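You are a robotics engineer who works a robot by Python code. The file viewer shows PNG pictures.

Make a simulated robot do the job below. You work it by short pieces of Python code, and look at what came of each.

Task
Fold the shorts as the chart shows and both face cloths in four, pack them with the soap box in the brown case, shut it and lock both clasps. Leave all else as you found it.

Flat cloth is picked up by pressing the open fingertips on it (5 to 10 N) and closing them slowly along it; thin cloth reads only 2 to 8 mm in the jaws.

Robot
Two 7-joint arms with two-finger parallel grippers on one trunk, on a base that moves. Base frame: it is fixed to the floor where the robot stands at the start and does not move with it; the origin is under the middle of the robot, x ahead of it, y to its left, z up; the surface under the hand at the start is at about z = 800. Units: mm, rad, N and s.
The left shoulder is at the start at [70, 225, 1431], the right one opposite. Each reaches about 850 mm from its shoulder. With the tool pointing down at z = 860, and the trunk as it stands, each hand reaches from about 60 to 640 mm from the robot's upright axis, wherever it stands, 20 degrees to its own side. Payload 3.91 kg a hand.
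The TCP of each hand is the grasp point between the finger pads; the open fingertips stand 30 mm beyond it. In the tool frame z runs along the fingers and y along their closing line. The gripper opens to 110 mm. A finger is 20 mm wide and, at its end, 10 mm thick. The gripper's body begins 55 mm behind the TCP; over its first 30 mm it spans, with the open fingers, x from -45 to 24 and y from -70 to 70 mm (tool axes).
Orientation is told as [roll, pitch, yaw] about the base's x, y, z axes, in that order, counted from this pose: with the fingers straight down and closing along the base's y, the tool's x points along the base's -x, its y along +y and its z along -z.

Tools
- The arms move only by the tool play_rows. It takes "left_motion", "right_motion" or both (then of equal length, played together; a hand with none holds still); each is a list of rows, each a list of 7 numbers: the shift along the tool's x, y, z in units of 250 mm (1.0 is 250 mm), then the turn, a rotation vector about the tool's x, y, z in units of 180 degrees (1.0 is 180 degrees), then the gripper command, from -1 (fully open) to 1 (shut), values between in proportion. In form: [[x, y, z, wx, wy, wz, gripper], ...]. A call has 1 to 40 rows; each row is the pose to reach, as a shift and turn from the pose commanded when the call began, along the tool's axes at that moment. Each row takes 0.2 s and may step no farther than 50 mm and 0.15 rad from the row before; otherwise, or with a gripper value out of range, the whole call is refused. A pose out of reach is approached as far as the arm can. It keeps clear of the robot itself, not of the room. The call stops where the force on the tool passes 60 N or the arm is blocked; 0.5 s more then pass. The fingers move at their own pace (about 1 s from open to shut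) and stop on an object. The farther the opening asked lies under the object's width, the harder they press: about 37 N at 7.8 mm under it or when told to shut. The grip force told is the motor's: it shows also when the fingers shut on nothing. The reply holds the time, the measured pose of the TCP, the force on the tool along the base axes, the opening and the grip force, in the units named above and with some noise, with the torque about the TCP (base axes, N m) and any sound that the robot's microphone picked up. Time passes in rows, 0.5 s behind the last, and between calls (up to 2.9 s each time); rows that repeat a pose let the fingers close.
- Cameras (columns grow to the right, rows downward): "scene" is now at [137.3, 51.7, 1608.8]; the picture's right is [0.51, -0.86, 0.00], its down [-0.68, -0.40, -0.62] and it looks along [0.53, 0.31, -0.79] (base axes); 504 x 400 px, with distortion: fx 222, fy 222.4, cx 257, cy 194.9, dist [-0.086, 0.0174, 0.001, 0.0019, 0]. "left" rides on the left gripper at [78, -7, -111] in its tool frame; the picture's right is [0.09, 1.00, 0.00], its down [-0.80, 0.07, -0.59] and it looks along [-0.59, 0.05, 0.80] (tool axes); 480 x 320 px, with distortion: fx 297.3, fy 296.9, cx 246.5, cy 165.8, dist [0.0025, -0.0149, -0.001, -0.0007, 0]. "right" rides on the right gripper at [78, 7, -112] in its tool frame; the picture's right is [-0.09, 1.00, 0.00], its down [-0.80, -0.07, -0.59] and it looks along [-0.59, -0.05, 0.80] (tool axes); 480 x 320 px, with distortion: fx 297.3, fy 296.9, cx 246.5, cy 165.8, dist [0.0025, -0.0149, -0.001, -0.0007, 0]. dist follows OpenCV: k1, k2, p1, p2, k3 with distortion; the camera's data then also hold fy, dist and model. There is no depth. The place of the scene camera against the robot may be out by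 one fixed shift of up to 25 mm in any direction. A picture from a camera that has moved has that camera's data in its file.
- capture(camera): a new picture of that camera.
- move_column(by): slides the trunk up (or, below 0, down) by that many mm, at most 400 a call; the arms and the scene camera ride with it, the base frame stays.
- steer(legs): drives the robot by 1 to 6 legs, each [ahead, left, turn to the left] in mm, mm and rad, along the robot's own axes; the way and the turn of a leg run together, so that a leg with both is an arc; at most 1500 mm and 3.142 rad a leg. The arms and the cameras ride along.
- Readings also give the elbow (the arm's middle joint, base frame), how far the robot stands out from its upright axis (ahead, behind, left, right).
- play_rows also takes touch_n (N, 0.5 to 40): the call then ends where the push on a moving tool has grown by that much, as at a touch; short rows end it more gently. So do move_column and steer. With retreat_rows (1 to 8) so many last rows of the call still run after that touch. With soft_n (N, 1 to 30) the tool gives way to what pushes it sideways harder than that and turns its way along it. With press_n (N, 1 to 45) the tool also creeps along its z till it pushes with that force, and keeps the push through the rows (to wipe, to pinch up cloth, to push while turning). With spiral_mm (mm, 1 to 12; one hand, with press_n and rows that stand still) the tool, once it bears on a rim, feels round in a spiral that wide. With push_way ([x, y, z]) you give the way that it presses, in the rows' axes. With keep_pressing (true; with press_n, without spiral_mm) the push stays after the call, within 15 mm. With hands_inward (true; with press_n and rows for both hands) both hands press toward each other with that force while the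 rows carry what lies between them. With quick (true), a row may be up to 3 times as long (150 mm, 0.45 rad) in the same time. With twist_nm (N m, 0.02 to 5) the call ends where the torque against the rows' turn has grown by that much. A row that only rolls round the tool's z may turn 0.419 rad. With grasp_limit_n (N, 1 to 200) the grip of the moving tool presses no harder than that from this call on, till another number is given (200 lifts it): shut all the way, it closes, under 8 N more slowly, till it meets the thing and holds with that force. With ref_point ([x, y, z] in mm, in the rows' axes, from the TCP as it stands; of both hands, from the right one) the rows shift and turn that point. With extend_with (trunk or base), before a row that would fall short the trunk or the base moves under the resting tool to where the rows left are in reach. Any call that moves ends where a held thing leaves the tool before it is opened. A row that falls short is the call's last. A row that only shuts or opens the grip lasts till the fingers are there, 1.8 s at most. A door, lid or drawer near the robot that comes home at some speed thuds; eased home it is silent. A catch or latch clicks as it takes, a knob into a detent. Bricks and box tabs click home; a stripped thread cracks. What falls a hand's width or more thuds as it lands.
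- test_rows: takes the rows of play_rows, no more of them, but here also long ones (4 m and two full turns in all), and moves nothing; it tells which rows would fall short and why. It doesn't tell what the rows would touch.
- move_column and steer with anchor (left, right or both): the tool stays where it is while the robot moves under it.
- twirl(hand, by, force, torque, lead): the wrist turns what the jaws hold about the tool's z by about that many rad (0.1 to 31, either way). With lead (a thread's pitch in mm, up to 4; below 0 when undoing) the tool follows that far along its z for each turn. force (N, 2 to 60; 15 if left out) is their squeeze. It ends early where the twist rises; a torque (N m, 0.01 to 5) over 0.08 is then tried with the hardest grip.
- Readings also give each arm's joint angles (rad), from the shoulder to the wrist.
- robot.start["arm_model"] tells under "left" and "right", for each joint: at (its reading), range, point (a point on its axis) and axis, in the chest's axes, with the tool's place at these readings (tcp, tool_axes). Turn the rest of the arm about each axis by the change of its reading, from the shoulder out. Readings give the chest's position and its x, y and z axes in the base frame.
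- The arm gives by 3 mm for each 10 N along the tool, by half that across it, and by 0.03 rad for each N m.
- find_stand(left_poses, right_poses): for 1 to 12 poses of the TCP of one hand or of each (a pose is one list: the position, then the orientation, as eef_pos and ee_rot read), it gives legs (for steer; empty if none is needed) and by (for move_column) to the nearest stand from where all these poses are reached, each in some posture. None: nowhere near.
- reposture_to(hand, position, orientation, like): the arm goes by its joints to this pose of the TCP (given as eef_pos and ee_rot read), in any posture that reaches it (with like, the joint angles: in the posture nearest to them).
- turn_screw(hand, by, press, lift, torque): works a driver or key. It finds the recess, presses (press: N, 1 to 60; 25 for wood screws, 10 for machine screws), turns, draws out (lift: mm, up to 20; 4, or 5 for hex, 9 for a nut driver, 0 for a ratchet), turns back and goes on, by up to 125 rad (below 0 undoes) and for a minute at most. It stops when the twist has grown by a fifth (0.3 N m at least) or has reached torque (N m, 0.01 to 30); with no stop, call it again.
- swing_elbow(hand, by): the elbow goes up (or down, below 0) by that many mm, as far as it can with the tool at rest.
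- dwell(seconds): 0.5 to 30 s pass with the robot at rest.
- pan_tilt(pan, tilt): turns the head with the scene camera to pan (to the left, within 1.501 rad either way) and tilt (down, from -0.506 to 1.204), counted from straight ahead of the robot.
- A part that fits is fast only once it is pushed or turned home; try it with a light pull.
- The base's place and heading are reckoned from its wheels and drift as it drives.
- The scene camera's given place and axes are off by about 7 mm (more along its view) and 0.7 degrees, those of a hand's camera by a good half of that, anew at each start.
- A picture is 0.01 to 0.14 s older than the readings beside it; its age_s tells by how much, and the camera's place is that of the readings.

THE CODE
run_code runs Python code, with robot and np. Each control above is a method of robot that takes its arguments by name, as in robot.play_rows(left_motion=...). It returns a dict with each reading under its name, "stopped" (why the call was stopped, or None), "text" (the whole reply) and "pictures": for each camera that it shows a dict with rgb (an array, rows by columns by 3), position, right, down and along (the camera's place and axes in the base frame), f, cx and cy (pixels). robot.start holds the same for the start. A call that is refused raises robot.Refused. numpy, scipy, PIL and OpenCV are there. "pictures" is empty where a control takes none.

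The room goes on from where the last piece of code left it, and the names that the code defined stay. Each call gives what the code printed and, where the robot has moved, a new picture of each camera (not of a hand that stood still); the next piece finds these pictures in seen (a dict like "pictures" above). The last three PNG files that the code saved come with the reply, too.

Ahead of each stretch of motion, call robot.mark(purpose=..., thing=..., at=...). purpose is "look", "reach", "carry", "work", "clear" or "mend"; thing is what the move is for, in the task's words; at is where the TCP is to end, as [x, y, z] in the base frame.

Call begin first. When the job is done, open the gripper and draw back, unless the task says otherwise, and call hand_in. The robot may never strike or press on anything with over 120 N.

Request:
begin()

```text
The code runs in /workdir/runs/start0.
clock: 0.0
left_eef_pos: [272.6, 350.5, 1093.6]
left_ee_rot: [-0.002, 0.002, 0.0]
left_force: [0.0, 0.0, 0.0]
left_moment: [0.0, 0.0, 0.0]
left_width: 110.1
left_finger_force: 0.1
left_joint angles: [-0.023, 1.857, -0.452, 2.386, -1.035, -0.129, 2.286]
left_elbow: [90.0, 515.0, 1506.0]
right_eef_pos: [474.7, 11.2, 1040.0]
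right_ee_rot: [-0.002, 0.0, 0.0]
right_force: [0.0, 0.0, 0.0]
right_moment: [0.0, 0.0, 0.0]
right_width: 110.1
right_finger_force: 0.0
right_joint angles: [0.304, -0.126, -0.586, 1.524, 0.239, -1.85, 0.363]
right_elbow: [174.0, -177.0, 1153.0]
trunk travel left (down, up): [-926.0, 14.0]
robot x, y, heading: [-1.8, 1.2, 0.0]
stands out: [520.0, 260.0, 600.0, 280.0]
chest position: [4.1, 2.9, 1430.6]
chest axes: [[1.0, 0.0, -0.0029], [0.0, 1.0, -0.002], [0.0029, 0.002, 1.0]]
head pan, tilt: [0.531, 0.904]
at 0 s; pictures: scene, right, left
```

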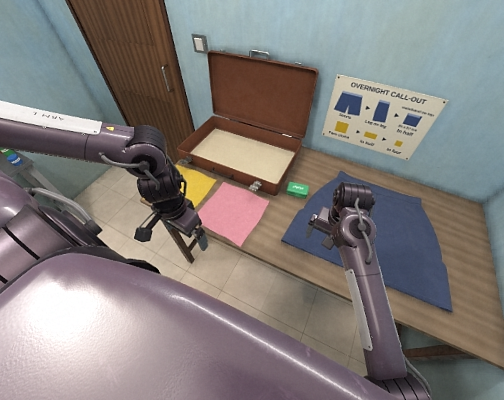

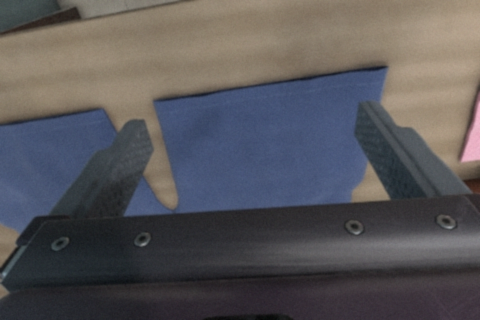

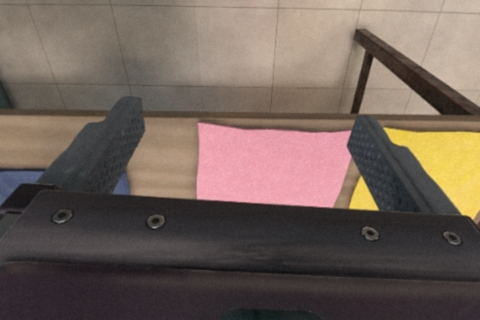

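```python
import cv2, json
from PIL import Image
s=robot.start
print({k:(v if k not in('pictures',) else None) for k,v in s.items() if k!='text'})
for k,p in s['pictures'].items():
    print(k,{a:b for a,b in p.items() if a!='rgb'})
im=s['pictures']['scene']['rgb']
Image.fromarray(im).resize((1512,1200),Image.LANCZOS).save('a.png')
Image.fromarray(im[60:180,310:460]).resize((1200,960),Image.LANCZOS).save('b.png')
print([m for m in dir(robot) if not m.startswith('_')])
```

```text
{'stopped': None, 'clock': 0.0, 'left_eef_pos': [272.6, 350.5, 1093.6], 'left_ee_rot': [-0.002, 0.002, 0.0], 'left_force': [0.0, 0.0, 0.0], 'left_moment': [0.0, 0.0, 0.0], 'left_width': 110.1, 'left_finger_force': 0.1, 'left_joint angles': [-0.023, 1.857, -0.452, 2.386, -1.035, -0.129, 2.286], 'left_elbow': [90.0, 515.0, 1506.0], 'right_eef_pos': [474.7, 11.2, 1040.0], 'right_ee_rot': [-0.002, 0.0, 0.0], 'right_force': [0.0, 0.0, 0.0], 'right_moment': [0.0, 0.0, 0.0], 'right_width': 110.1, 'right_finger_force': 0.0, 'right_joint angles': [0.304, -0.126, -0.586, 1.524, 0.239, -1.85, 0.363], 'right_elbow': [174.0, -177.0, 1153.0], 'trunk travel left (down, up)': [-926.0, 14.0], 'robot x, y, heading': [-1.8, 1.2, 0.0], 'stands out': [520.0, 260.0, 600.0, 280.0], 'chest position': [4.1, 2.9, 1430.6], 'chest axes': [[1.0, 0.0, -0.0029], [0.0, 1.0, -0.002], [0.0029, 0.002, 1.0]], 'head pan, tilt': [0.531, 0.904], 'pictures': None, 'arm_model': {'left': {'at': [-0.02251, 1.85616, -0.45169, 2.38569, -1.03498, -0.12863, 2.28725], 'range': [[-1.15192, 2.96706], [-0.40143, 2.56563], [-2.56563, 2.56563], [0.03491, 2.51327], [-1.46608, 1.46608], [-2.00713, 2.00713], [-3.00197, 3.00197]], 'point': [[65.9, 152.1, 0.7], [65.9, 222.1, 0.8], [66.4, 308.4, 26.3], [85.4, 512.3, 77.1], [271.5, 352.6, -69.4], [265.5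, 345.5, -143.8], [265.8, 345.7, -198.8]], 'axis': [[0.0, -1.0, -0.002], [0.9998, 0.0, -0.0197], [-0.0055, -0.959, -0.2834], [-0.4535, 0.255, -0.854], [-0.6523, -0.7479, 0.1231], [-0.7537, 0.6572, -0.0013], [-0.0045, -0.0031, 1.0]], 'slides': [False, False, False, False, False, False, False], 'tcp': [266.4, 346.1, -333.8], 'tool_axes': [[-1.0, 0.0007, -0.0045], [0.0007, 1.0, 0.0031], [0.0045, 0.0031, -1.0]]}, 'right': {'at': [0.30316, -0.12531, -0.58573, 1.52402, 0.23911, -1.85005, 0.36355], 'range': [[-1.15192, 2.96706], [-0.40143, 2.56563], [-2.56563, 2.56563], [0.03491, 2.51327], [-1.46608, 1.46608], [-2.00713, 2.00713], [-3.00197, 3.00197]], 'point': [[65.9, -157.9, 0.1], [65.9, -227.9, -0.1], [92.8, -216.5, -85.2], [171.1, -178.9, -277.5], [400.6, -19.2, -218.7], [467.8, 6.5, -197.6], [468.1, 6.6, -252.6]], 'axis': [[0.0, -1.0, -0.002], [-0.9535, 0.0006, -0.3013], [0.2989, 0.1269, -0.9458], [0.5585, -0.8269, 0.0656], [0.2624, 0.1011, -0.9596], [0.3562, -0.9344, -0.0011], [0.005, 0.003, -1.0]], 'slides': [False, False, False, False, False, False, False], 'tcp': [468.8, 7.0, -387.6], 'tool_axes': [[-1.0, -0.0007, -0.005], [-0.0007, 1.0, 0.003], [0.005, 0.003, -1.0]]}}}
scene {'position': array([ 137.3,   51.7, 1608.8]), 'right': array([ 5.053e-01, -8.630e-01,  3.000e-04]), 'down': array([-0.6798, -0.3983, -0.6158]), 'along': array([ 0.5315,  0.311 , -0.7879]), 'f': 222.0, 'cx': 257.0, 'cy': 194.9, 'fy': 222.4, 'dist': array([-0.086 ,  0.0174,  0.001 ,  0.0019,  0.    ]), 'model': 'radial', 'age_s': 0.031}
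right {'position': array([ 396.7,   17.7, 1151.6]), 'right': array([ 0.0869,  0.9962, -0.0013]), 'down': array([ 0.8011, -0.069 ,  0.5944]), 'along': array([ 0.5921, -0.0527, -0.8042]), 'f': 297.3, 'cx': 246.5, 'cy': 165.8, 'fy': 296.9, 'dist': array([ 0.0025, -0.0149, -0.001 , -0.0007,  0.    ]), 'model': 'radial', 'age_s': 0.024}
left {'position': array([ 193.1,  344.2, 1205.7]), 'right': array([-0.0876,  0.9962, -0.0012]), 'down': array([0.8016, 0.0711, 0.5937]), 'along': array([ 0.5915,  0.051 , -0.8047]), 'f': 297.3, 'cx': 246.5, 'cy': 165.8, 'fy': 296.9, 'dist': array([ 0.0025, -0.0149, -0.001 , -0.0007,  0.    ]), 'model': 'radial', 'age_s': 0.05}
['Refused', 'start']
at 0 s; pictures: a.png, b.png
```

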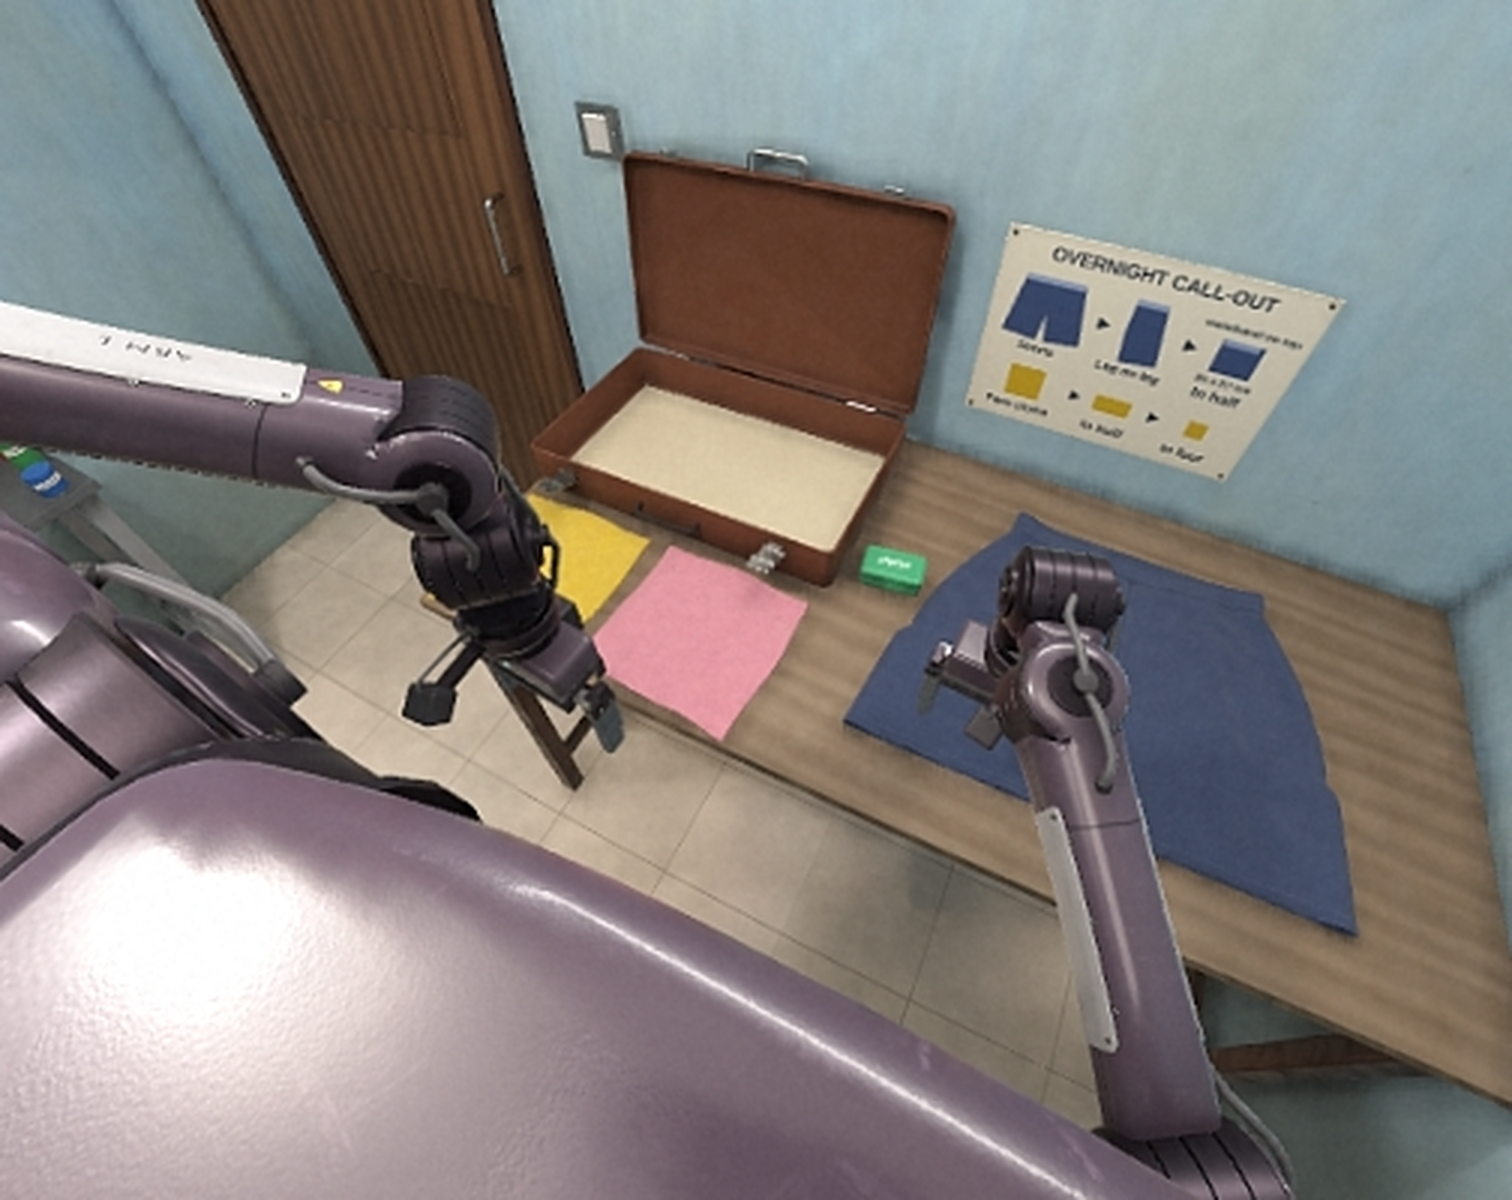

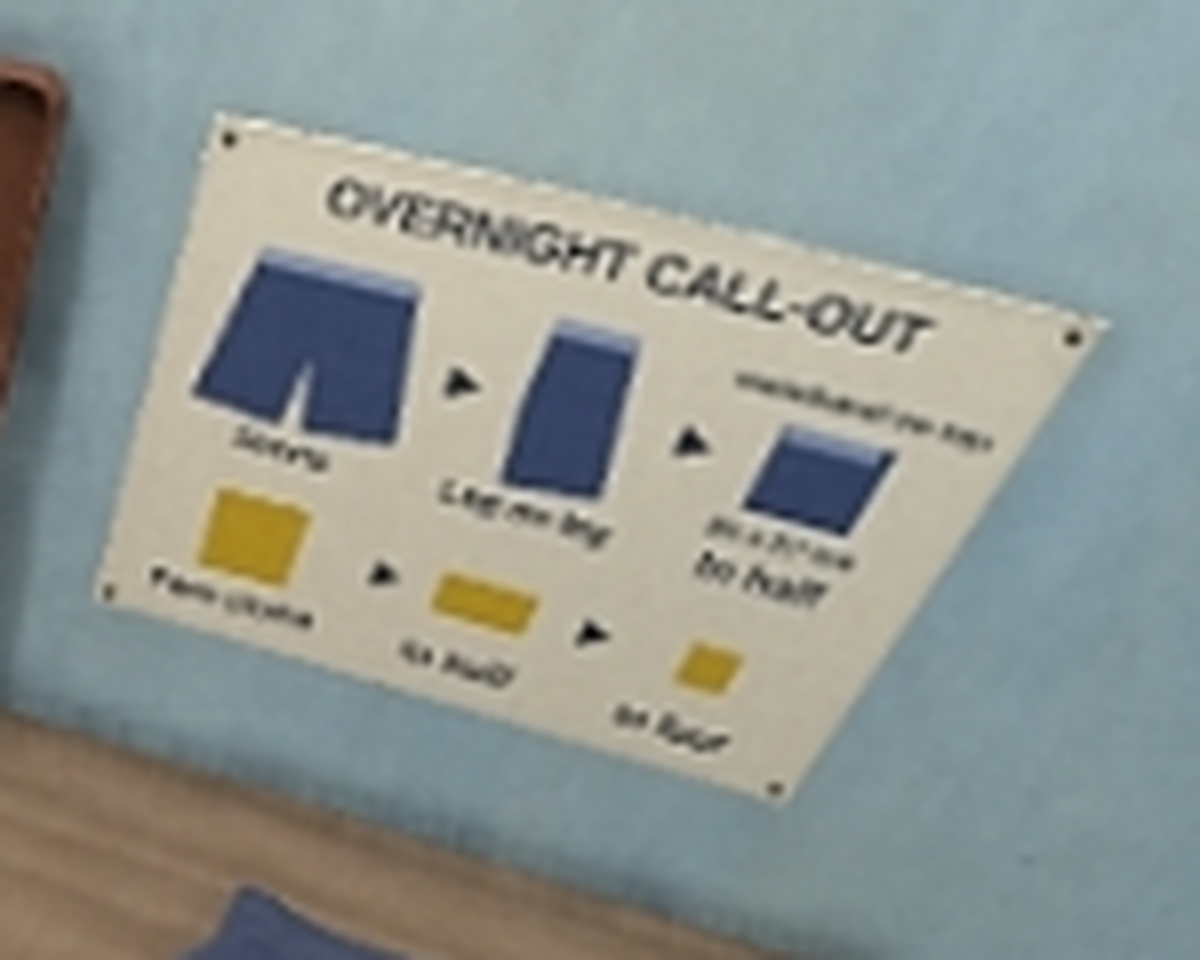

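```python
from scipy.spatial.transform import Rotation as Rot
def K(p): return np.array([[p['f'],0,p['cx']],[0,p.get('fy',p['f']),p['cy']],[0,0,1.]])
def Rc(p): return np.array([p['right'],p['down'],p['along']],float)
def proj(p,P):
    P=np.asarray(P,float); sh=P.shape[:-1]
    c=(P.reshape(-1,3)-np.asarray(p['position']))@Rc(p).T
    x=c[:,0]/c[:,2]; y=c[:,1]/c[:,2]
    k1,k2,p1,p2,k3=p['dist']; r2=x*x+y*y
    f=1+k1*r2+k2*r2**2+k3*r2**3
    xd=x*f+2*p1*x*y+p2*(r2+2*x*x); yd=y*f+p1*(r2+2*y*y)+2*p2*x*y
    u=xd*p['f']+p['cx']; v=yd*p.get('fy',p['f'])+p['cy']
    bad=(c[:,2]<=1)|(r2>4)
    u[bad]=-1e4; v[bad]=-1e4
    return np.stack([u,v],-1).reshape(sh+(2,))
def ray(p,uv):
    n=cv2.undistortPointsIter(np.array(uv,float).reshape(-1,1,2),K(p),np.array(p['dist'],float),None,None,(cv2.TERM_CRITERIA_COUNT|cv2.TERM_CRITERIA_EPS,50,1e-9)).reshape(-1,2)
    d=np.c_[n,np.ones(len(n))]@Rc(p)
    return d/np.linalg.norm(d,axis=1,keepdims=True)
def onplane(p,uv,val=800,ax=2):
    d=ray(p,uv); o=np.asarray(p['position'])
    t=(val-o[ax])/d[:,ax]
    return (o+d*t[:,None]).round(1)
def tri(obs):
    A=np.zeros((3,3)); b=np.zeros(3)
    for p,uv in obs:
        d=ray(p,uv)[0]; M=np.eye(3)-np.outer(d,d); A+=M; b+=M@np.asarray(p['position'])
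    X=np.linalg.solve(A,b)
    return X.round(1),[ (proj(p,X)-np.array(uv)).round(1).tolist() for p,uv in obs]
def topview(p,xr=(200,1100),yr=(-600,1000),z=800,sc=1.0,grid=100,fn='top.png',img=None):
    xs=np.arange(xr[1],xr[0],-1/sc); ys=np.arange(yr[1],yr[0],-1/sc)
    Y,X=np.meshgrid(ys,xs)
    uv=proj(p,np.stack([X,Y,np.full_like(X,z)],-1)).astype(np.float32)
    src=p['rgb'] if img is None else img
    out=cv2.remap(np.ascontiguousarray(src),uv[...,0],uv[...,1],cv2.INTER_CUBIC)
    out=np.clip(out,0,255).astype(np.uint8).copy()
    raw=out.copy()
    if grid:
        ov=out.copy()
        for x in range(int(np.ceil(xr[0]/grid))*grid,int(xr[1]),grid):
            r=int(round((xr[1]-x)*sc)); cv2.line(ov,(0,r),(out.shape[1],r),(255,255,255),1)
        for y in range(int(np.ceil(yr[0]/grid))*grid,int(yr[1]),grid):
            c=int(round((yr[1]-y)*sc)); cv2.line(ov,(c,0),(c,out.shape[0]),(255,255,255),1)
        out=cv2.addWeighted(out,0.7,ov,0.3,0)
        for x in range(int(np.ceil(xr[0]/grid))*grid,int(xr[1]),grid):
            r=int(round((xr[1]-x)*sc)); cv2.putText(out,str(x),(2,r-2),0,0.45,(255,255,0),1)
        for y in range(int(np.ceil(yr[0]/grid))*grid,int(yr[1]),grid):
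            c=int(round((yr[1]-y)*sc)); cv2.putText(out,str(y),(c+2,12),0,0.45,(255,255,0),1)
    if fn: Image.fromarray(out).save(fn)
    return raw
def cap(cam,n=1):
    ps=[robot.capture(camera=cam)['pictures'][cam] for i in range(n)]
    p=dict(ps[-1]); 
    if n>1: p['rgb']=np.mean([q['rgb'] for q in ps],0).round().astype(np.uint8)
    return p
def zoom(p,box,k,fn,ticks=True):
    im=p['rgb'] if isinstance(p,dict) else p
    x0,y0,x1,y1=box
    out=cv2.resize(np.ascontiguousarray(im[y0:y1,x0:x1]),None,fx=k,fy=k,interpolation=cv2.INTER_CUBIC)
    if ticks:
        st=10 if k>=4 else 20
        for x in range((x0//st+1)*st,x1,st):
            c=int((x-x0+.5)*k); cv2.line(out,(c,0),(c,6),(255,255,0),1); cv2.putText(out,str(x),(c-12,18),0,0.38,(255,255,0),1)
        for y in range((y0//st+1)*st,y1,st):
            r=int((y-y0+.5)*k); cv2.line(out,(0,r),(6,r),(255,255,0),1); cv2.putText(out,str(y),(8,r+4),0,0.38,(255,255,0),1)
    Image.fromarray(out).save(fn)
r=robot.capture(camera='scene'); print(r['text'])
S0=cap('scene',8)
topview(S0,fn='top.png',sc=0.9,yr=(-650,1100),xr=(200,1150))
zoom(S0,(165,30,335,260),6,'a.png')
zoom(S0,(380,100,440,140),16,'b.png',False)
print(robot.capture(camera='scene')['clock'])
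```

```text
taken
Traceback (most recent call last):
  File "code2", line 72, in <module>
    print(robot.capture(camera='scene')['clock'])
          ~~~~~~~~~~~~~~~~~~~~~~~~~~~~~^^^^^^^^^
KeyError: 'clock'
at 0 s; pictures: top.png, a.png, b.png
```

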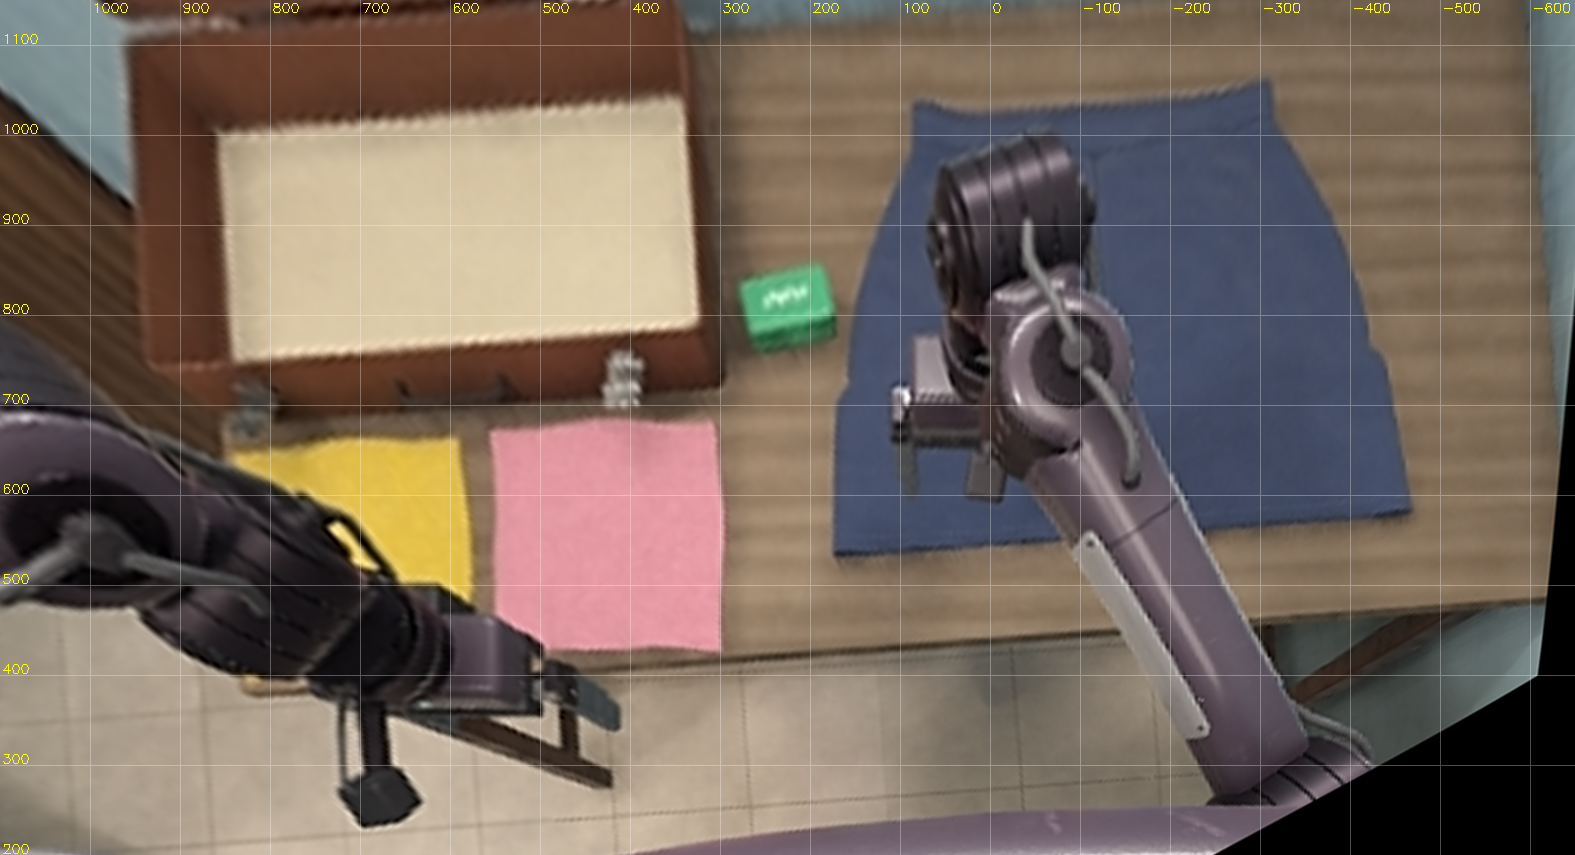

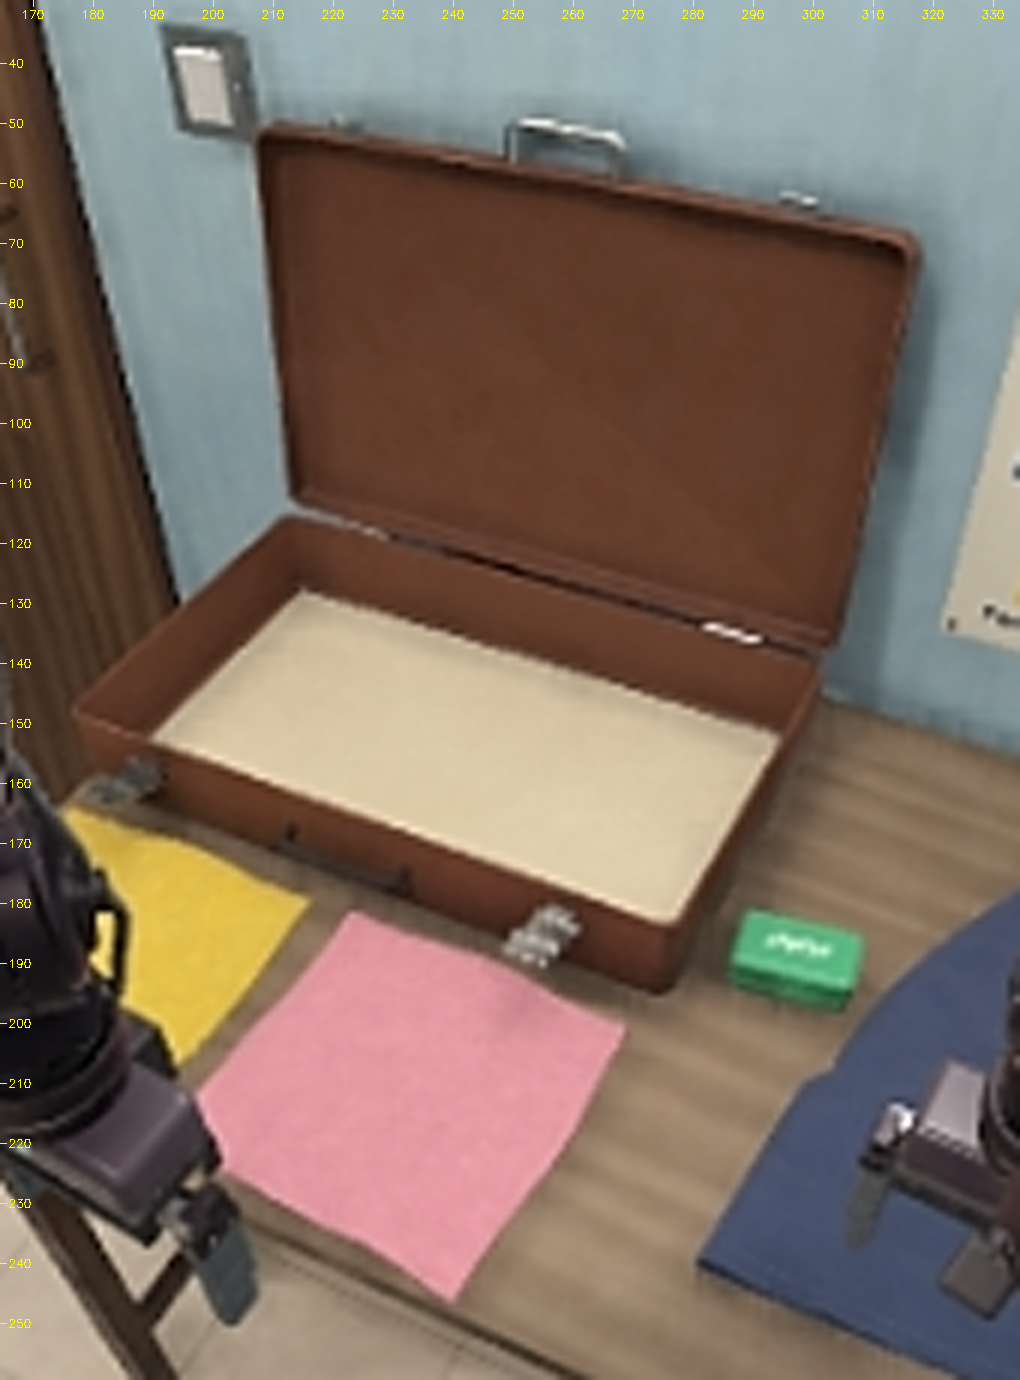

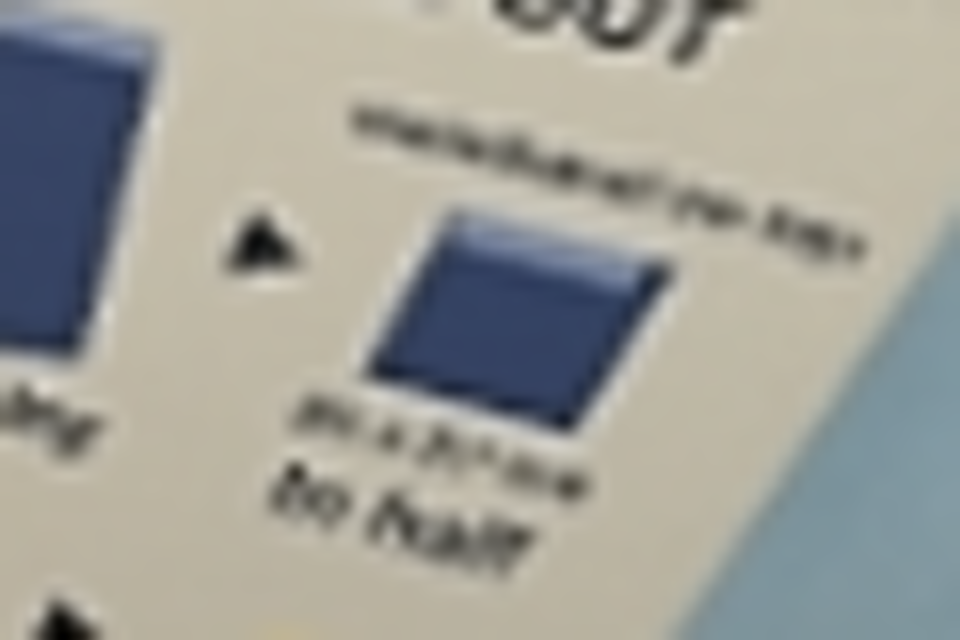

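```python
import time
for P in ([1020,70,830],[1040,-290,830]):
  for pit in (0,-0.5):
    try:
        r=robot.find_stand(left_poses=[P+[0,pit,0]]); print('L',P,pit,r['text'])
        r=robot.find_stand(right_poses=[P+[0,pit,0]]); print('R',P,pit,r['text'])
    except Exception as e: print(e)
r=robot.find_stand(left_poses=[[1020,70,830,0,0,0],[1040,-290,830,0,0,0]],right_poses=[[560,150,830,0,0,0],[600,-440,830,0,0,0]]); print(r)
L0=cap('left',6); R0=cap('right',6)
a=topview(R0,fn='a.png',sc=1.2,yr=(-450,400),xr=(380,900))
a=topview(L0,fn='b.png',sc=1.2,yr=(50,900),xr=(250,700))
a=topview(S0,fn='c.png',sc=0.6,yr=(-1200,1400),xr=(-200,1400),z=0)
```

```text
L [1020, 70, 830] 0 legs: [[450.0, -75.0, 0.0]]
by: -300.0
R [1020, 70, 830] 0 legs: [[450.0, 75.0, 0.0], [0.0, 0.0, 0.262]]
by: -200.0
L [1020, 70, 830] -0.5 legs: [[450.0, -150.0, 0.0]]
by: -100.0
R [1020, 70, 830] -0.5 legs: [[375.0, 150.0, 0.0]]
by: -300.0
L [1040, -290, 830] 0 legs: [[450.0, -300.0, 0.0], [0.0, 0.0, -0.262]]
by: -300.0
R [1040, -290, 830] 0 legs: [[450.0, -75.0, 0.0]]
by: -300.0
L [1040, -290, 830] -0.5 legs: [[450.0, -225.0, 0.0]]
by: -400.0
R [1040, -290, 830] -0.5 legs: [[375.0, 0.0, 0.0]]
by: -300.0
{'stopped': None, 'text': 'legs: None\nby: None', 'legs': None, 'by': None, 'pictures': {}}
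at 0 s; pictures: scene, a.png, b.png, c.png
```

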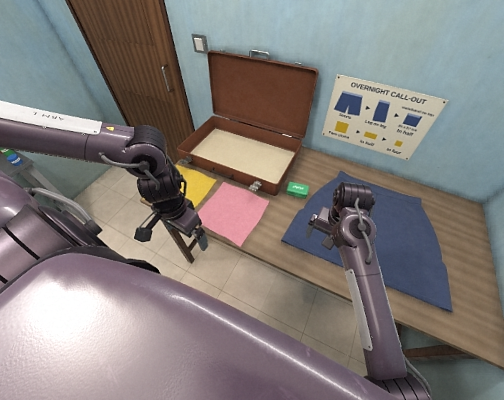

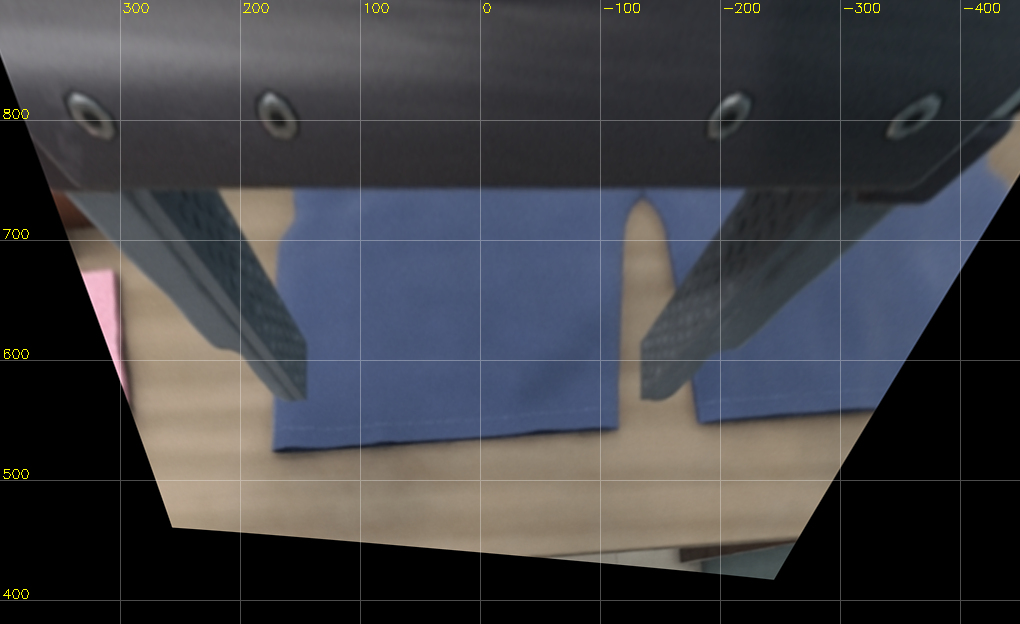

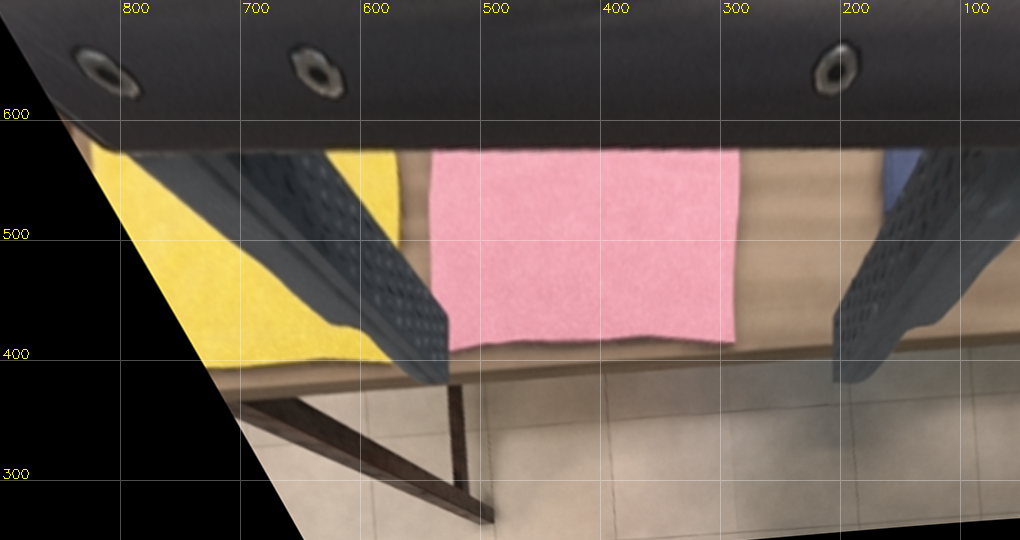

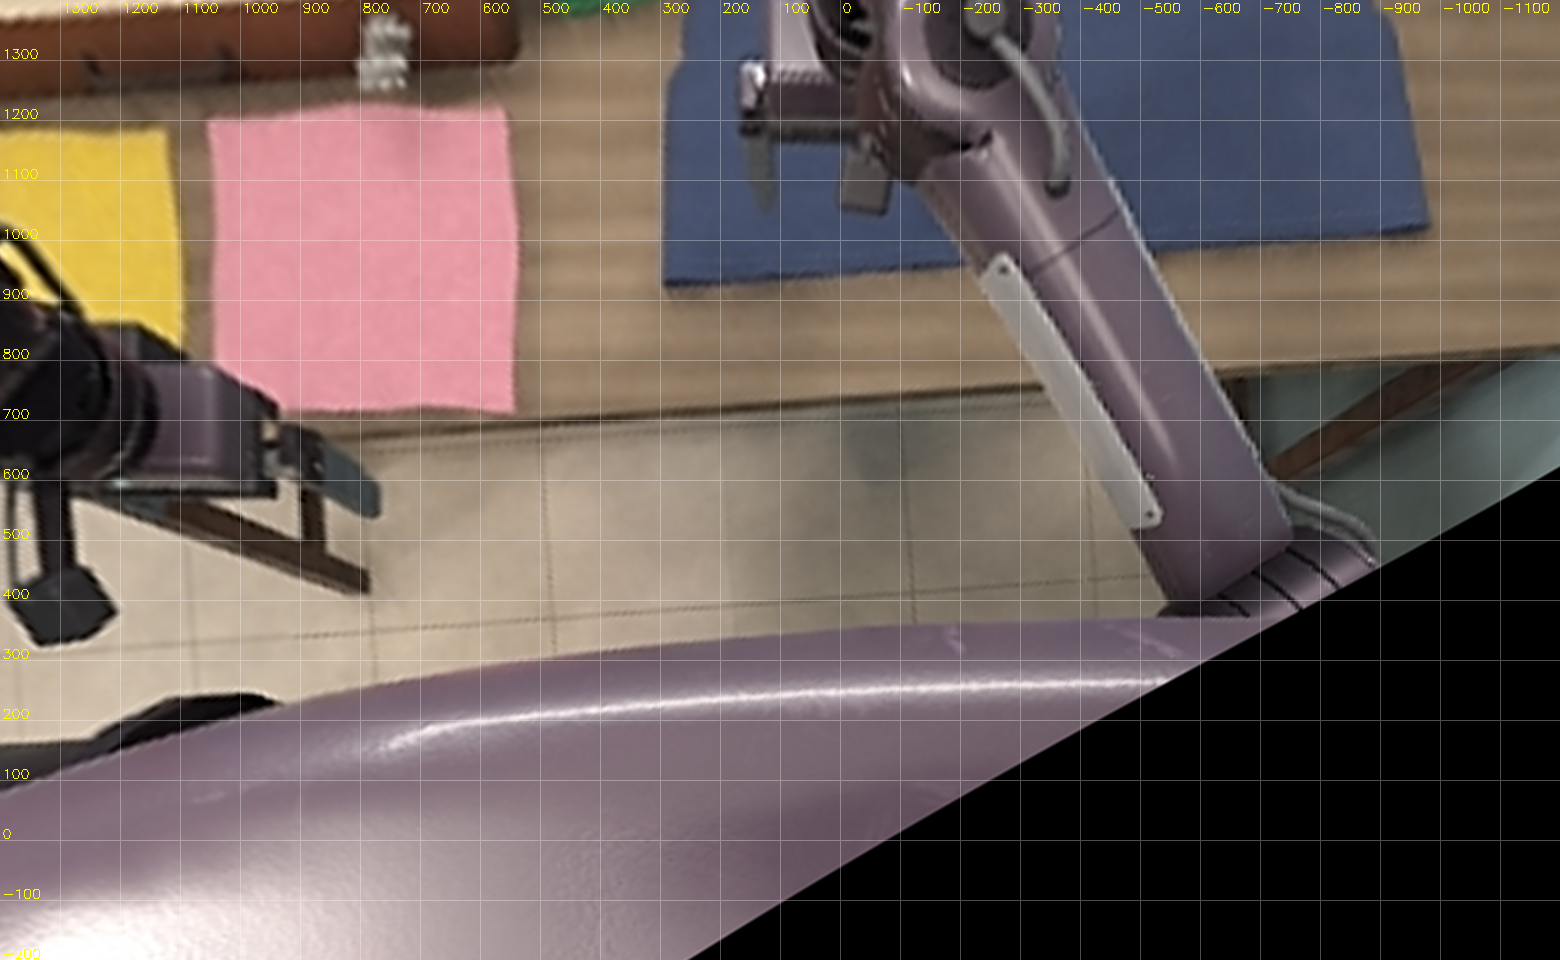

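```python
from scipy.optimize import least_squares
AM=robot.start['arm_model']
R0T=np.diag([-1.,1,-1])
def rpy2R(e): return Rot.from_euler('xyz',e).as_matrix()@R0T
def R2rpy(R): return Rot.from_matrix(R@R0T).as_euler('xyz')
def rodr(a,t):
    Kx=np.array([[0,-a[2],a[1]],[a[2],0,-a[0]],[-a[1],a[0],0]]); return np.eye(3)+np.sin(t)*Kx+(1-np.cos(t))*Kx@Kx
_M={}
for h in('left','right'):
    m=AM[h]; ax=np.array(m['axis']); ax/=np.linalg.norm(ax,axis=1,keepdims=True)
    _M[h]=dict(q0=np.array(m['at']),pt=np.array(m['point']),ax=ax,tcp=np.array(m['tcp']),R=Rot.from_matrix(np.array(m['tool_axes']).T).as_matrix(),rg=np.array(m['range']))
def fk(h,q,full=False):
    m=_M[h]; R=np.eye(3); t=np.zeros(3); pts=[]; axs=[]
    for i in range(7):
        pts.append(R@m['pt'][i]+t); axs.append(R@m['ax'][i])
        Ri=rodr(m['ax'][i],q[i]-m['q0'][i]); ti=m['pt'][i]-Ri@m['pt'][i]
        t=R@ti+t; R=R@Ri
    p=R@m['tcp']+t; Rt=R@m['R']
    return (p,Rt,np.array(pts),np.array(axs)) if full else (p,Rt)
def ik(h,p,R,q0,n=80,marg=0.05):
    m=_M[h]; lo=m['rg'][:,0]+marg; hi=m['rg'][:,1]-marg; q=np.clip(np.array(q0,float),lo,hi)
    for it in range(n):
        pp,RR,pts,axs=fk(h,q,True)
        e=np.r_[(p-pp)/300,Rot.from_matrix(R@RR.T).as_rotvec()]
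        if np.abs(e).max()<1e-3: break
        J=np.r_[np.cross(axs,pp-pts).T/300,axs.T]
        free=np.ones(7,bool)
        for k in range(3):
            Jf=J*free; dq=Jf.T@np.linalg.solve(Jf@Jf.T+2e-3*np.eye(6),e)
            b=((q<=lo+1e-6)&(dq<0))|((q>=hi-1e-6)&(dq>0))
            if not b.any(): break
            free&=~b
        s=np.abs(dq).max(); 
        if s>0.3: dq*=0.3/s
        q=np.clip(q+dq,lo,hi)
    pp,RR=fk(h,q)
    return q,np.linalg.norm(p-pp),np.linalg.norm(Rot.from_matrix(R@RR.T).as_rotvec())
def Rz(a): return Rot.from_euler('z',a).as_matrix()
def ikw(h,P,R,stand,q0):
    x,y,hd,z=stand; Rb=Rz(hd)
    return ik(h,Rb.T@(np.array(P,float)-[x+6*np.cos(hd),y+6*np.sin(hd),z]),Rb.T@R,q0)
ST=dict(robot.start)
for h in('left','right'):
    p,R=fk(h,ST[h+'_joint angles']); C=np.array(ST['chest axes']).T
    print(C@p+ST['chest position'],R2rpy(C@R).round(3),ST[h+'_eef_pos'])
# reach map: farthest x for the tool at z=830
for z in (1430,1330,1230,1130,1080):
    row=[]
    for pit in (0,-0.35,-0.6,-0.8):
        for yy in (-225,0):
            q=np.array(ST['right_joint angles']); best=None
            for x in range(400,950,10):
                q2,e,er=ikw('right',[x,yy,830],rpy2R([0,pit,0]),(0,0,0,z),q)
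                if e<2 and er<0.02: best=x; q=q2
            row.append(best)
    print(z,row)
zoom(S0,(270,160,470,325),6,'a.png')
zoom(R0,(0,0,480,240),3,'b.png')
zoom(L0,(0,0,480,240),3,'c.png')
```

```text
[ 269.22517446  348.57915022 1095.29181186] [ 0.002 -0.001 -0.002] [272.6, 350.5, 1093.6]
[ 472.01400324    9.53945285 1042.10624016] [ 0.002 -0.003  0.002] [474.7, 11.2, 1040.0]
1430 [590, 540, 640, 590, 670, 610, 670, 610]
1330 [650, 610, 710, 670, 740, 690, 760, 710]
1230 [700, 650, 760, 710, 790, 750, 810, 770]
1130 [720, 680, 780, 740, 820, 780, 850, 800]
1080 [730, 690, 790, 750, 830, 790, 860, 820]
at 0 s; pictures: a.png, b.png, c.png
```

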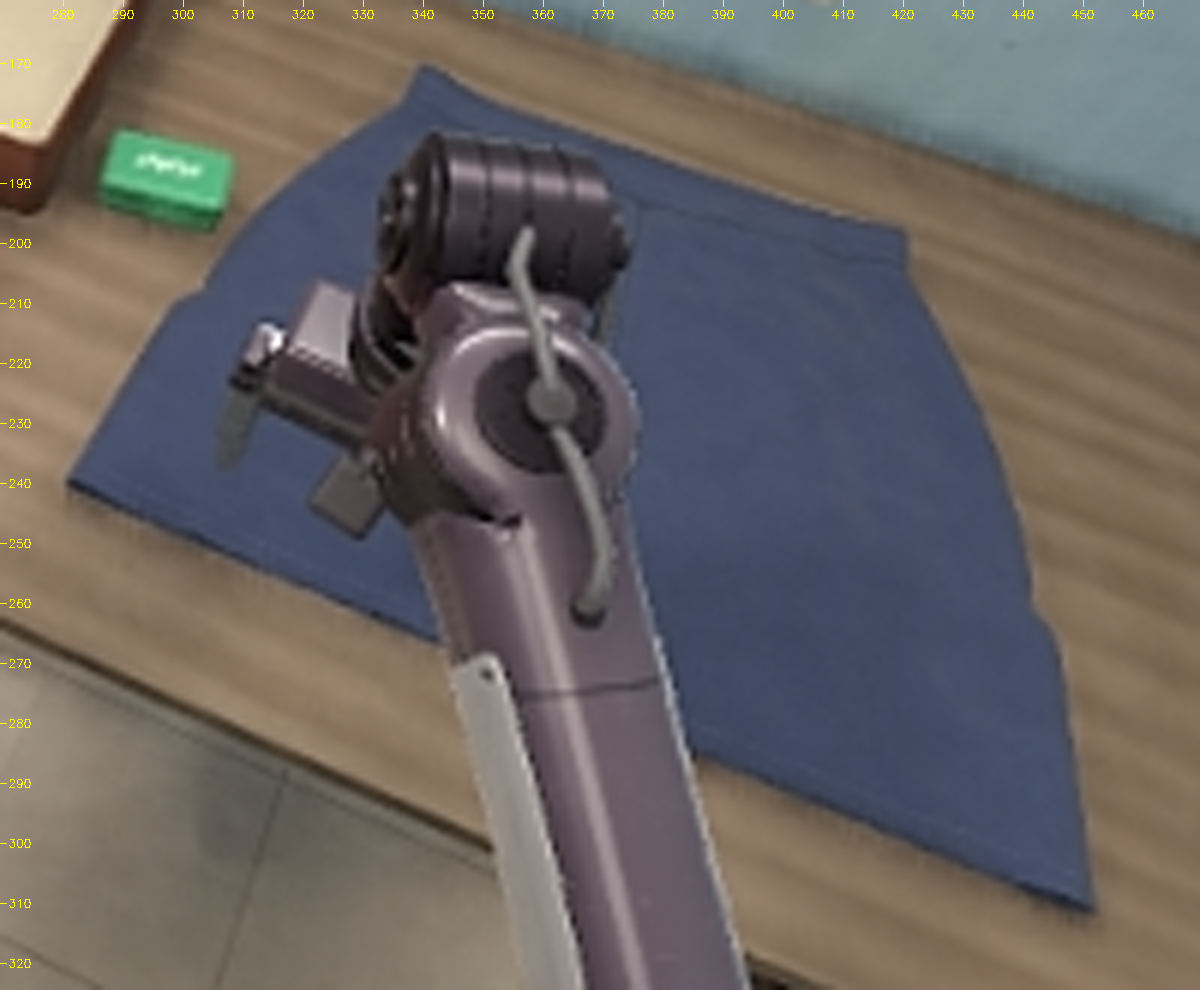

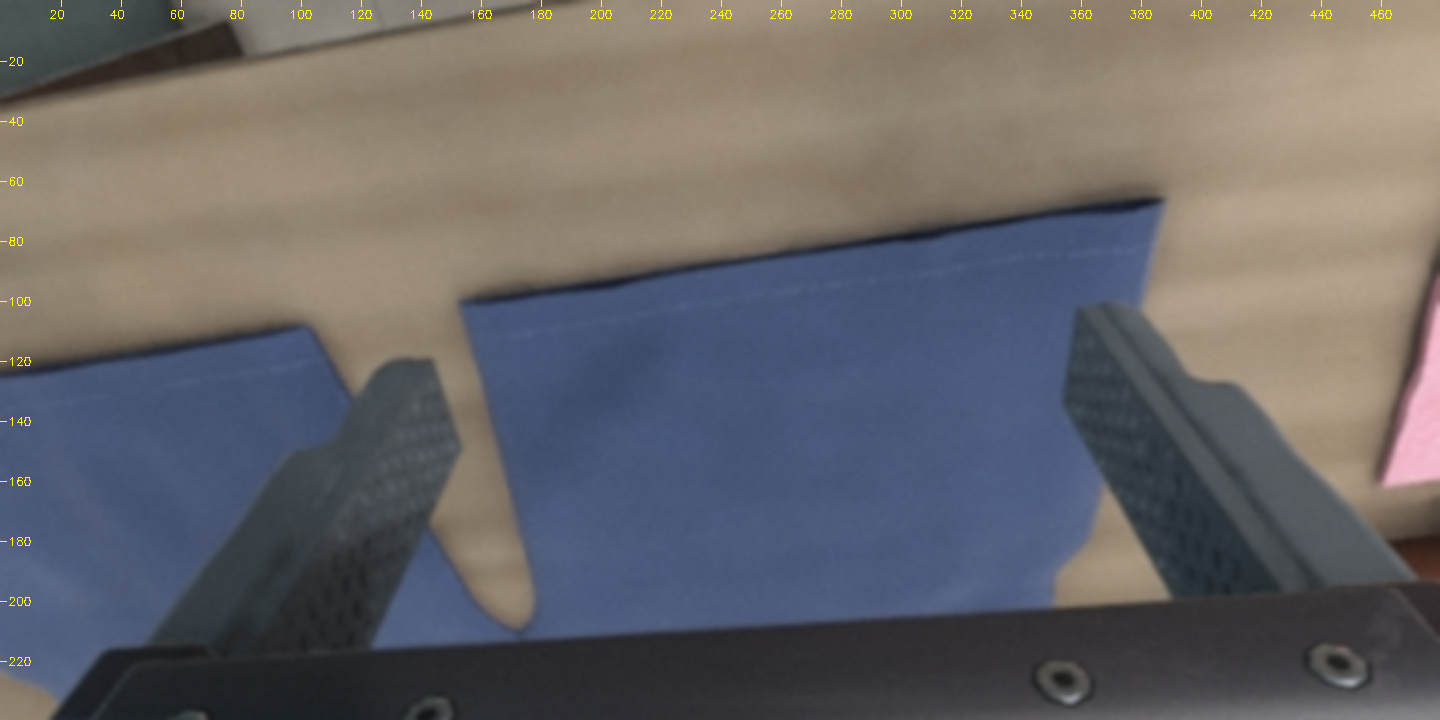

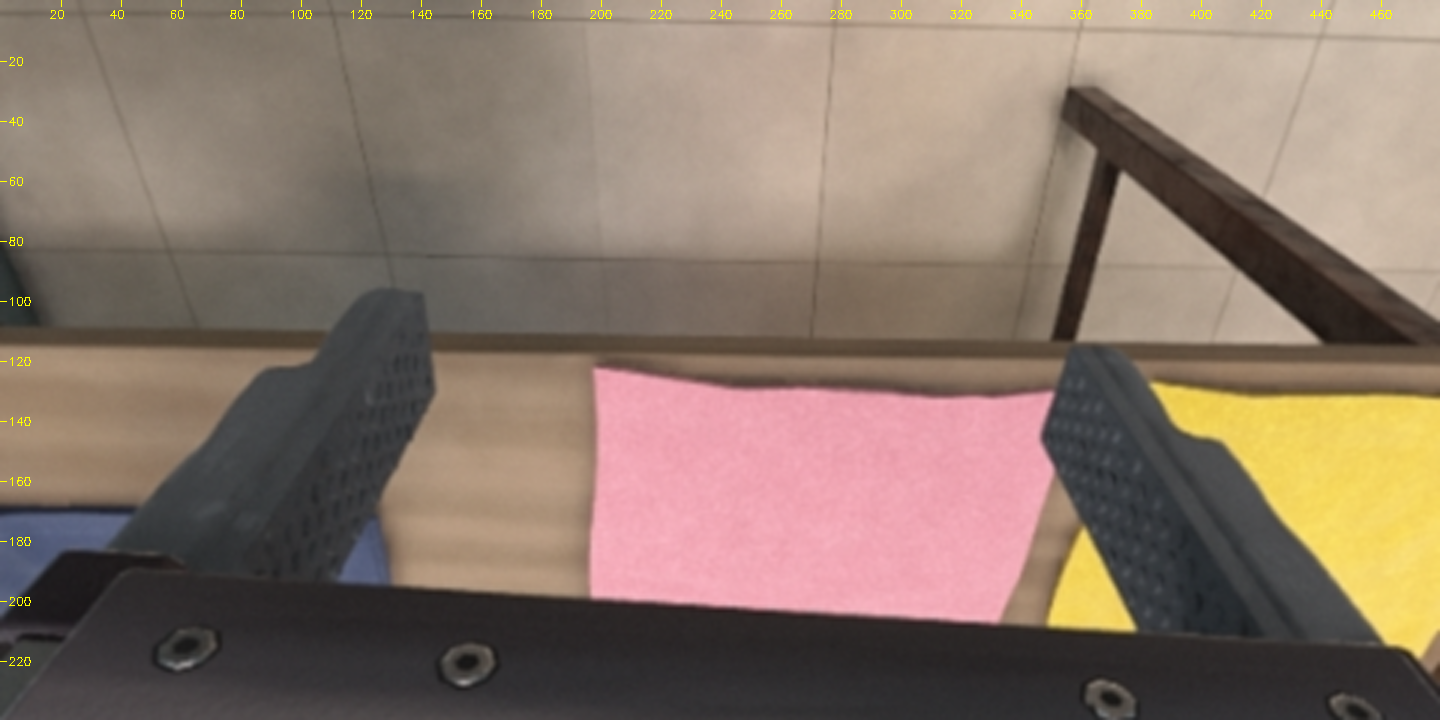

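```python
from scipy.spatial.transform import Slerp
from scipy.interpolate import PchipInterpolator
def upd(r,show=True):
    for k,v in r.items():
        if k not in('pictures','text'): ST[k]=v
    if show:
        print('t',r.get('clock'),'stopped:',r.get('stopped'),'| base',r.get('robot x, y, heading'),'chest z',r.get('chest position',[0,0,0])[2])
        for h in('left','right'):
            if h+'_eef_pos' in r: print('  ',h,r[h+'_eef_pos'],r[h+'_ee_rot'],'F',r[h+'_force'],'w',r[h+'_width'],r[h+'_finger_force'],'elb',r.get(h+'_elbow'))
        known=('clock','left_','right_','trunk travel','robot x','stands out','chest ','head pan')
        for l in r['text'].split('\n'):
            if l.strip() and not l.startswith(known): print('   >',l)
    return r
GR={'left':110.,'right':110.}
def cur(h): return np.array(ST[h+'_eef_pos'],float),rpy2R(ST[h+'_ee_rot'])
def gcmd(w): return float(np.clip(1-2*w/110,-1,1))
def torows(h,poses,base=None):
    p0,R0=base if base is not None else cur(h)
    return [list(map(float,np.r_[R0.T@(p-p0)/250,Rot.from_matrix(R0.T@R).as_rotvec()/np.pi,gcmd(w)])) for p,R,w in poses]
def ang(A,B): return np.linalg.norm(Rot.from_matrix(A.T@B).as_rotvec())
def curve(h,wps,start=None):
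    """wps: list of (pos,R or None,width or None); smooth curve f(s), s in 0..1, and its length in rows at full speed"""
    p,R=cur(h) if start is None else start[:2]
    P=[p];Rs=[R];W=[GR[h] if start is None else start[2]]
    for a in wps:
        P.append(np.array(a[0],float)); Rs.append(Rs[-1] if len(a)<2 or a[1] is None else a[1]); W.append(W[-1] if len(a)<3 or a[2] is None else a[2])
    d=[max(np.linalg.norm(P[i+1]-P[i])/50,ang(Rs[i],Rs[i+1])/0.15,1e-2) for i in range(len(P)-1)]
    s=np.r_[0,np.cumsum(d)]; L=s[-1]; s=s/L
    fp=PchipInterpolator(s,np.array(P)); sl=Slerp(s,Rot.from_matrix(np.array(Rs)))
    return (lambda u:(fp(np.clip(u,0,1)),sl(np.clip(u,0,1)).as_matrix(),float(np.interp(u,s,W)))),L
def ease(n,e=2):
    v=np.array([min(1,(i+1)/(e+1),(n-i)/(e+1)) for i in range(n)]); return np.cumsum(v)/v.sum()
def okstep(start,poses,mm=49,rad=0.147):
    p,R=start[:2]
    for q,S,w in poses:
        if np.linalg.norm(q-p)>mm or ang(R,S)>rad: return False
        p,R=q,S
    return True
def plan(left=None,right=None,speed=1.0,e=1):
    cs={h:curve(h,w) for h,w in(('left',left),('right',right)) if w is not None}
    n=max(1,int(np.ceil(max(c[1] for c in cs.values())/speed)))
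    while True:
        out={h:[c[0](u) for u in ease(n,e)] for h,c in cs.items()}
        if all(okstep(cur(h),out[h],49*min(1,speed*1.15),0.147) for h in out): return out
        n+=1
def test(pl):
    n=len(next(iter(pl.values()))); st=max(1,int(np.ceil(n/40)))
    idx=list(range(n-1,-1,-st))[::-1]
    r=robot.test_rows(**{h+'_motion':torows(h,[ps[i] for i in idx]) for h,ps in pl.items()}); print('test(%d rows):'%n,r['text']); return r
def play(pl,show=True,**kw):
    n=len(next(iter(pl.values()))); k=int(np.ceil(n/40)); m=int(np.ceil(n/k)); base={h:None for h in pl}
    for i in range(0,n,m):
        r=robot.play_rows(**{h+'_motion':torows(h,ps[i:i+m],base[h]) for h,ps in pl.items()},**kw)
        for h,ps in pl.items(): GR[h]=ps[min(i+m,n)-1][2]
        upd(r,show)
        if r['stopped']: break
    return r
def go(left=None,right=None,speed=1.0,**kw): return play(plan(left,right,speed),**kw)
print(tri([(R0,(387.5,66.5)),(S0,(280.7,239.8))]), onplane(R0,(387.5,66.5),805), onplane(S0,(280.7,239.8),805))
print(tri([(L0,(198,122)),(S0,(240,246.3))]), onplane(L0,(198,122),802), onplane(S0,(240,246.3),802))
print(tri([(R0,(460,162)),(S0,(268.5,200.5))]), onplane(R0,(460,162),802), onplane(S0,(268.5,200.5),802))
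print(proj(S0,[[272.6,350.5-60,1063.6],[474.7,11.2+60,1010]]))
print('edge',onplane(L0,[(0,114.5),(240,117.5),(470,120)],800),onplane(R0,[(0,34),(180,1)],800))
print('leg foot',onplane(L0,[(356,29),(365,29)],0))
print('wall',onplane(S0,[(483,203),(503,290),(303,146)],800))
pl=plan(left=[([330,300,1100],rpy2R([0,0.15,-1.9]),None)]); test(pl)
```

```text
(array([524.8, 170.6, 810.6]), [[1.3, 3.3], [-0.1, 1.0]]) [[522.9 170.9 805. ]] [[531.8 173.2 805. ]]
(array([416.9, 292.5, 810.8]), [[1.5, 4.8], [-0.3, 1.9]]) [[413.8 289.  802. ]] [[427.4 298.7 802. ]]
(array([683.4, 311.8, 793.6]), [[-0.3, 1.4], [-0.3, 0.4]]) [[674.2 304.5 802. ]] [[680.2 309.1 802. ]]
[[204.46058796 251.72650791]
 [308.53885703 239.16112301]]
edge [[428.5  -9.6 800. ]
 [401.6 352.2 800. ]
 [374.7 702.7 800. ]] [[ 450.  -263.2  800. ]
 [ 436.6  -55.8  800. ]]
leg foot [[405.4 775.2   0. ]
 [402.3 809.    0. ]]
wall [[1194.4 -597.4  800. ]
 [ 759.  -642.6  800. ]
 [1115.2  324.   800. ]]
test(14 rows): every row is in reach
at 0 s; pictures: scene
```

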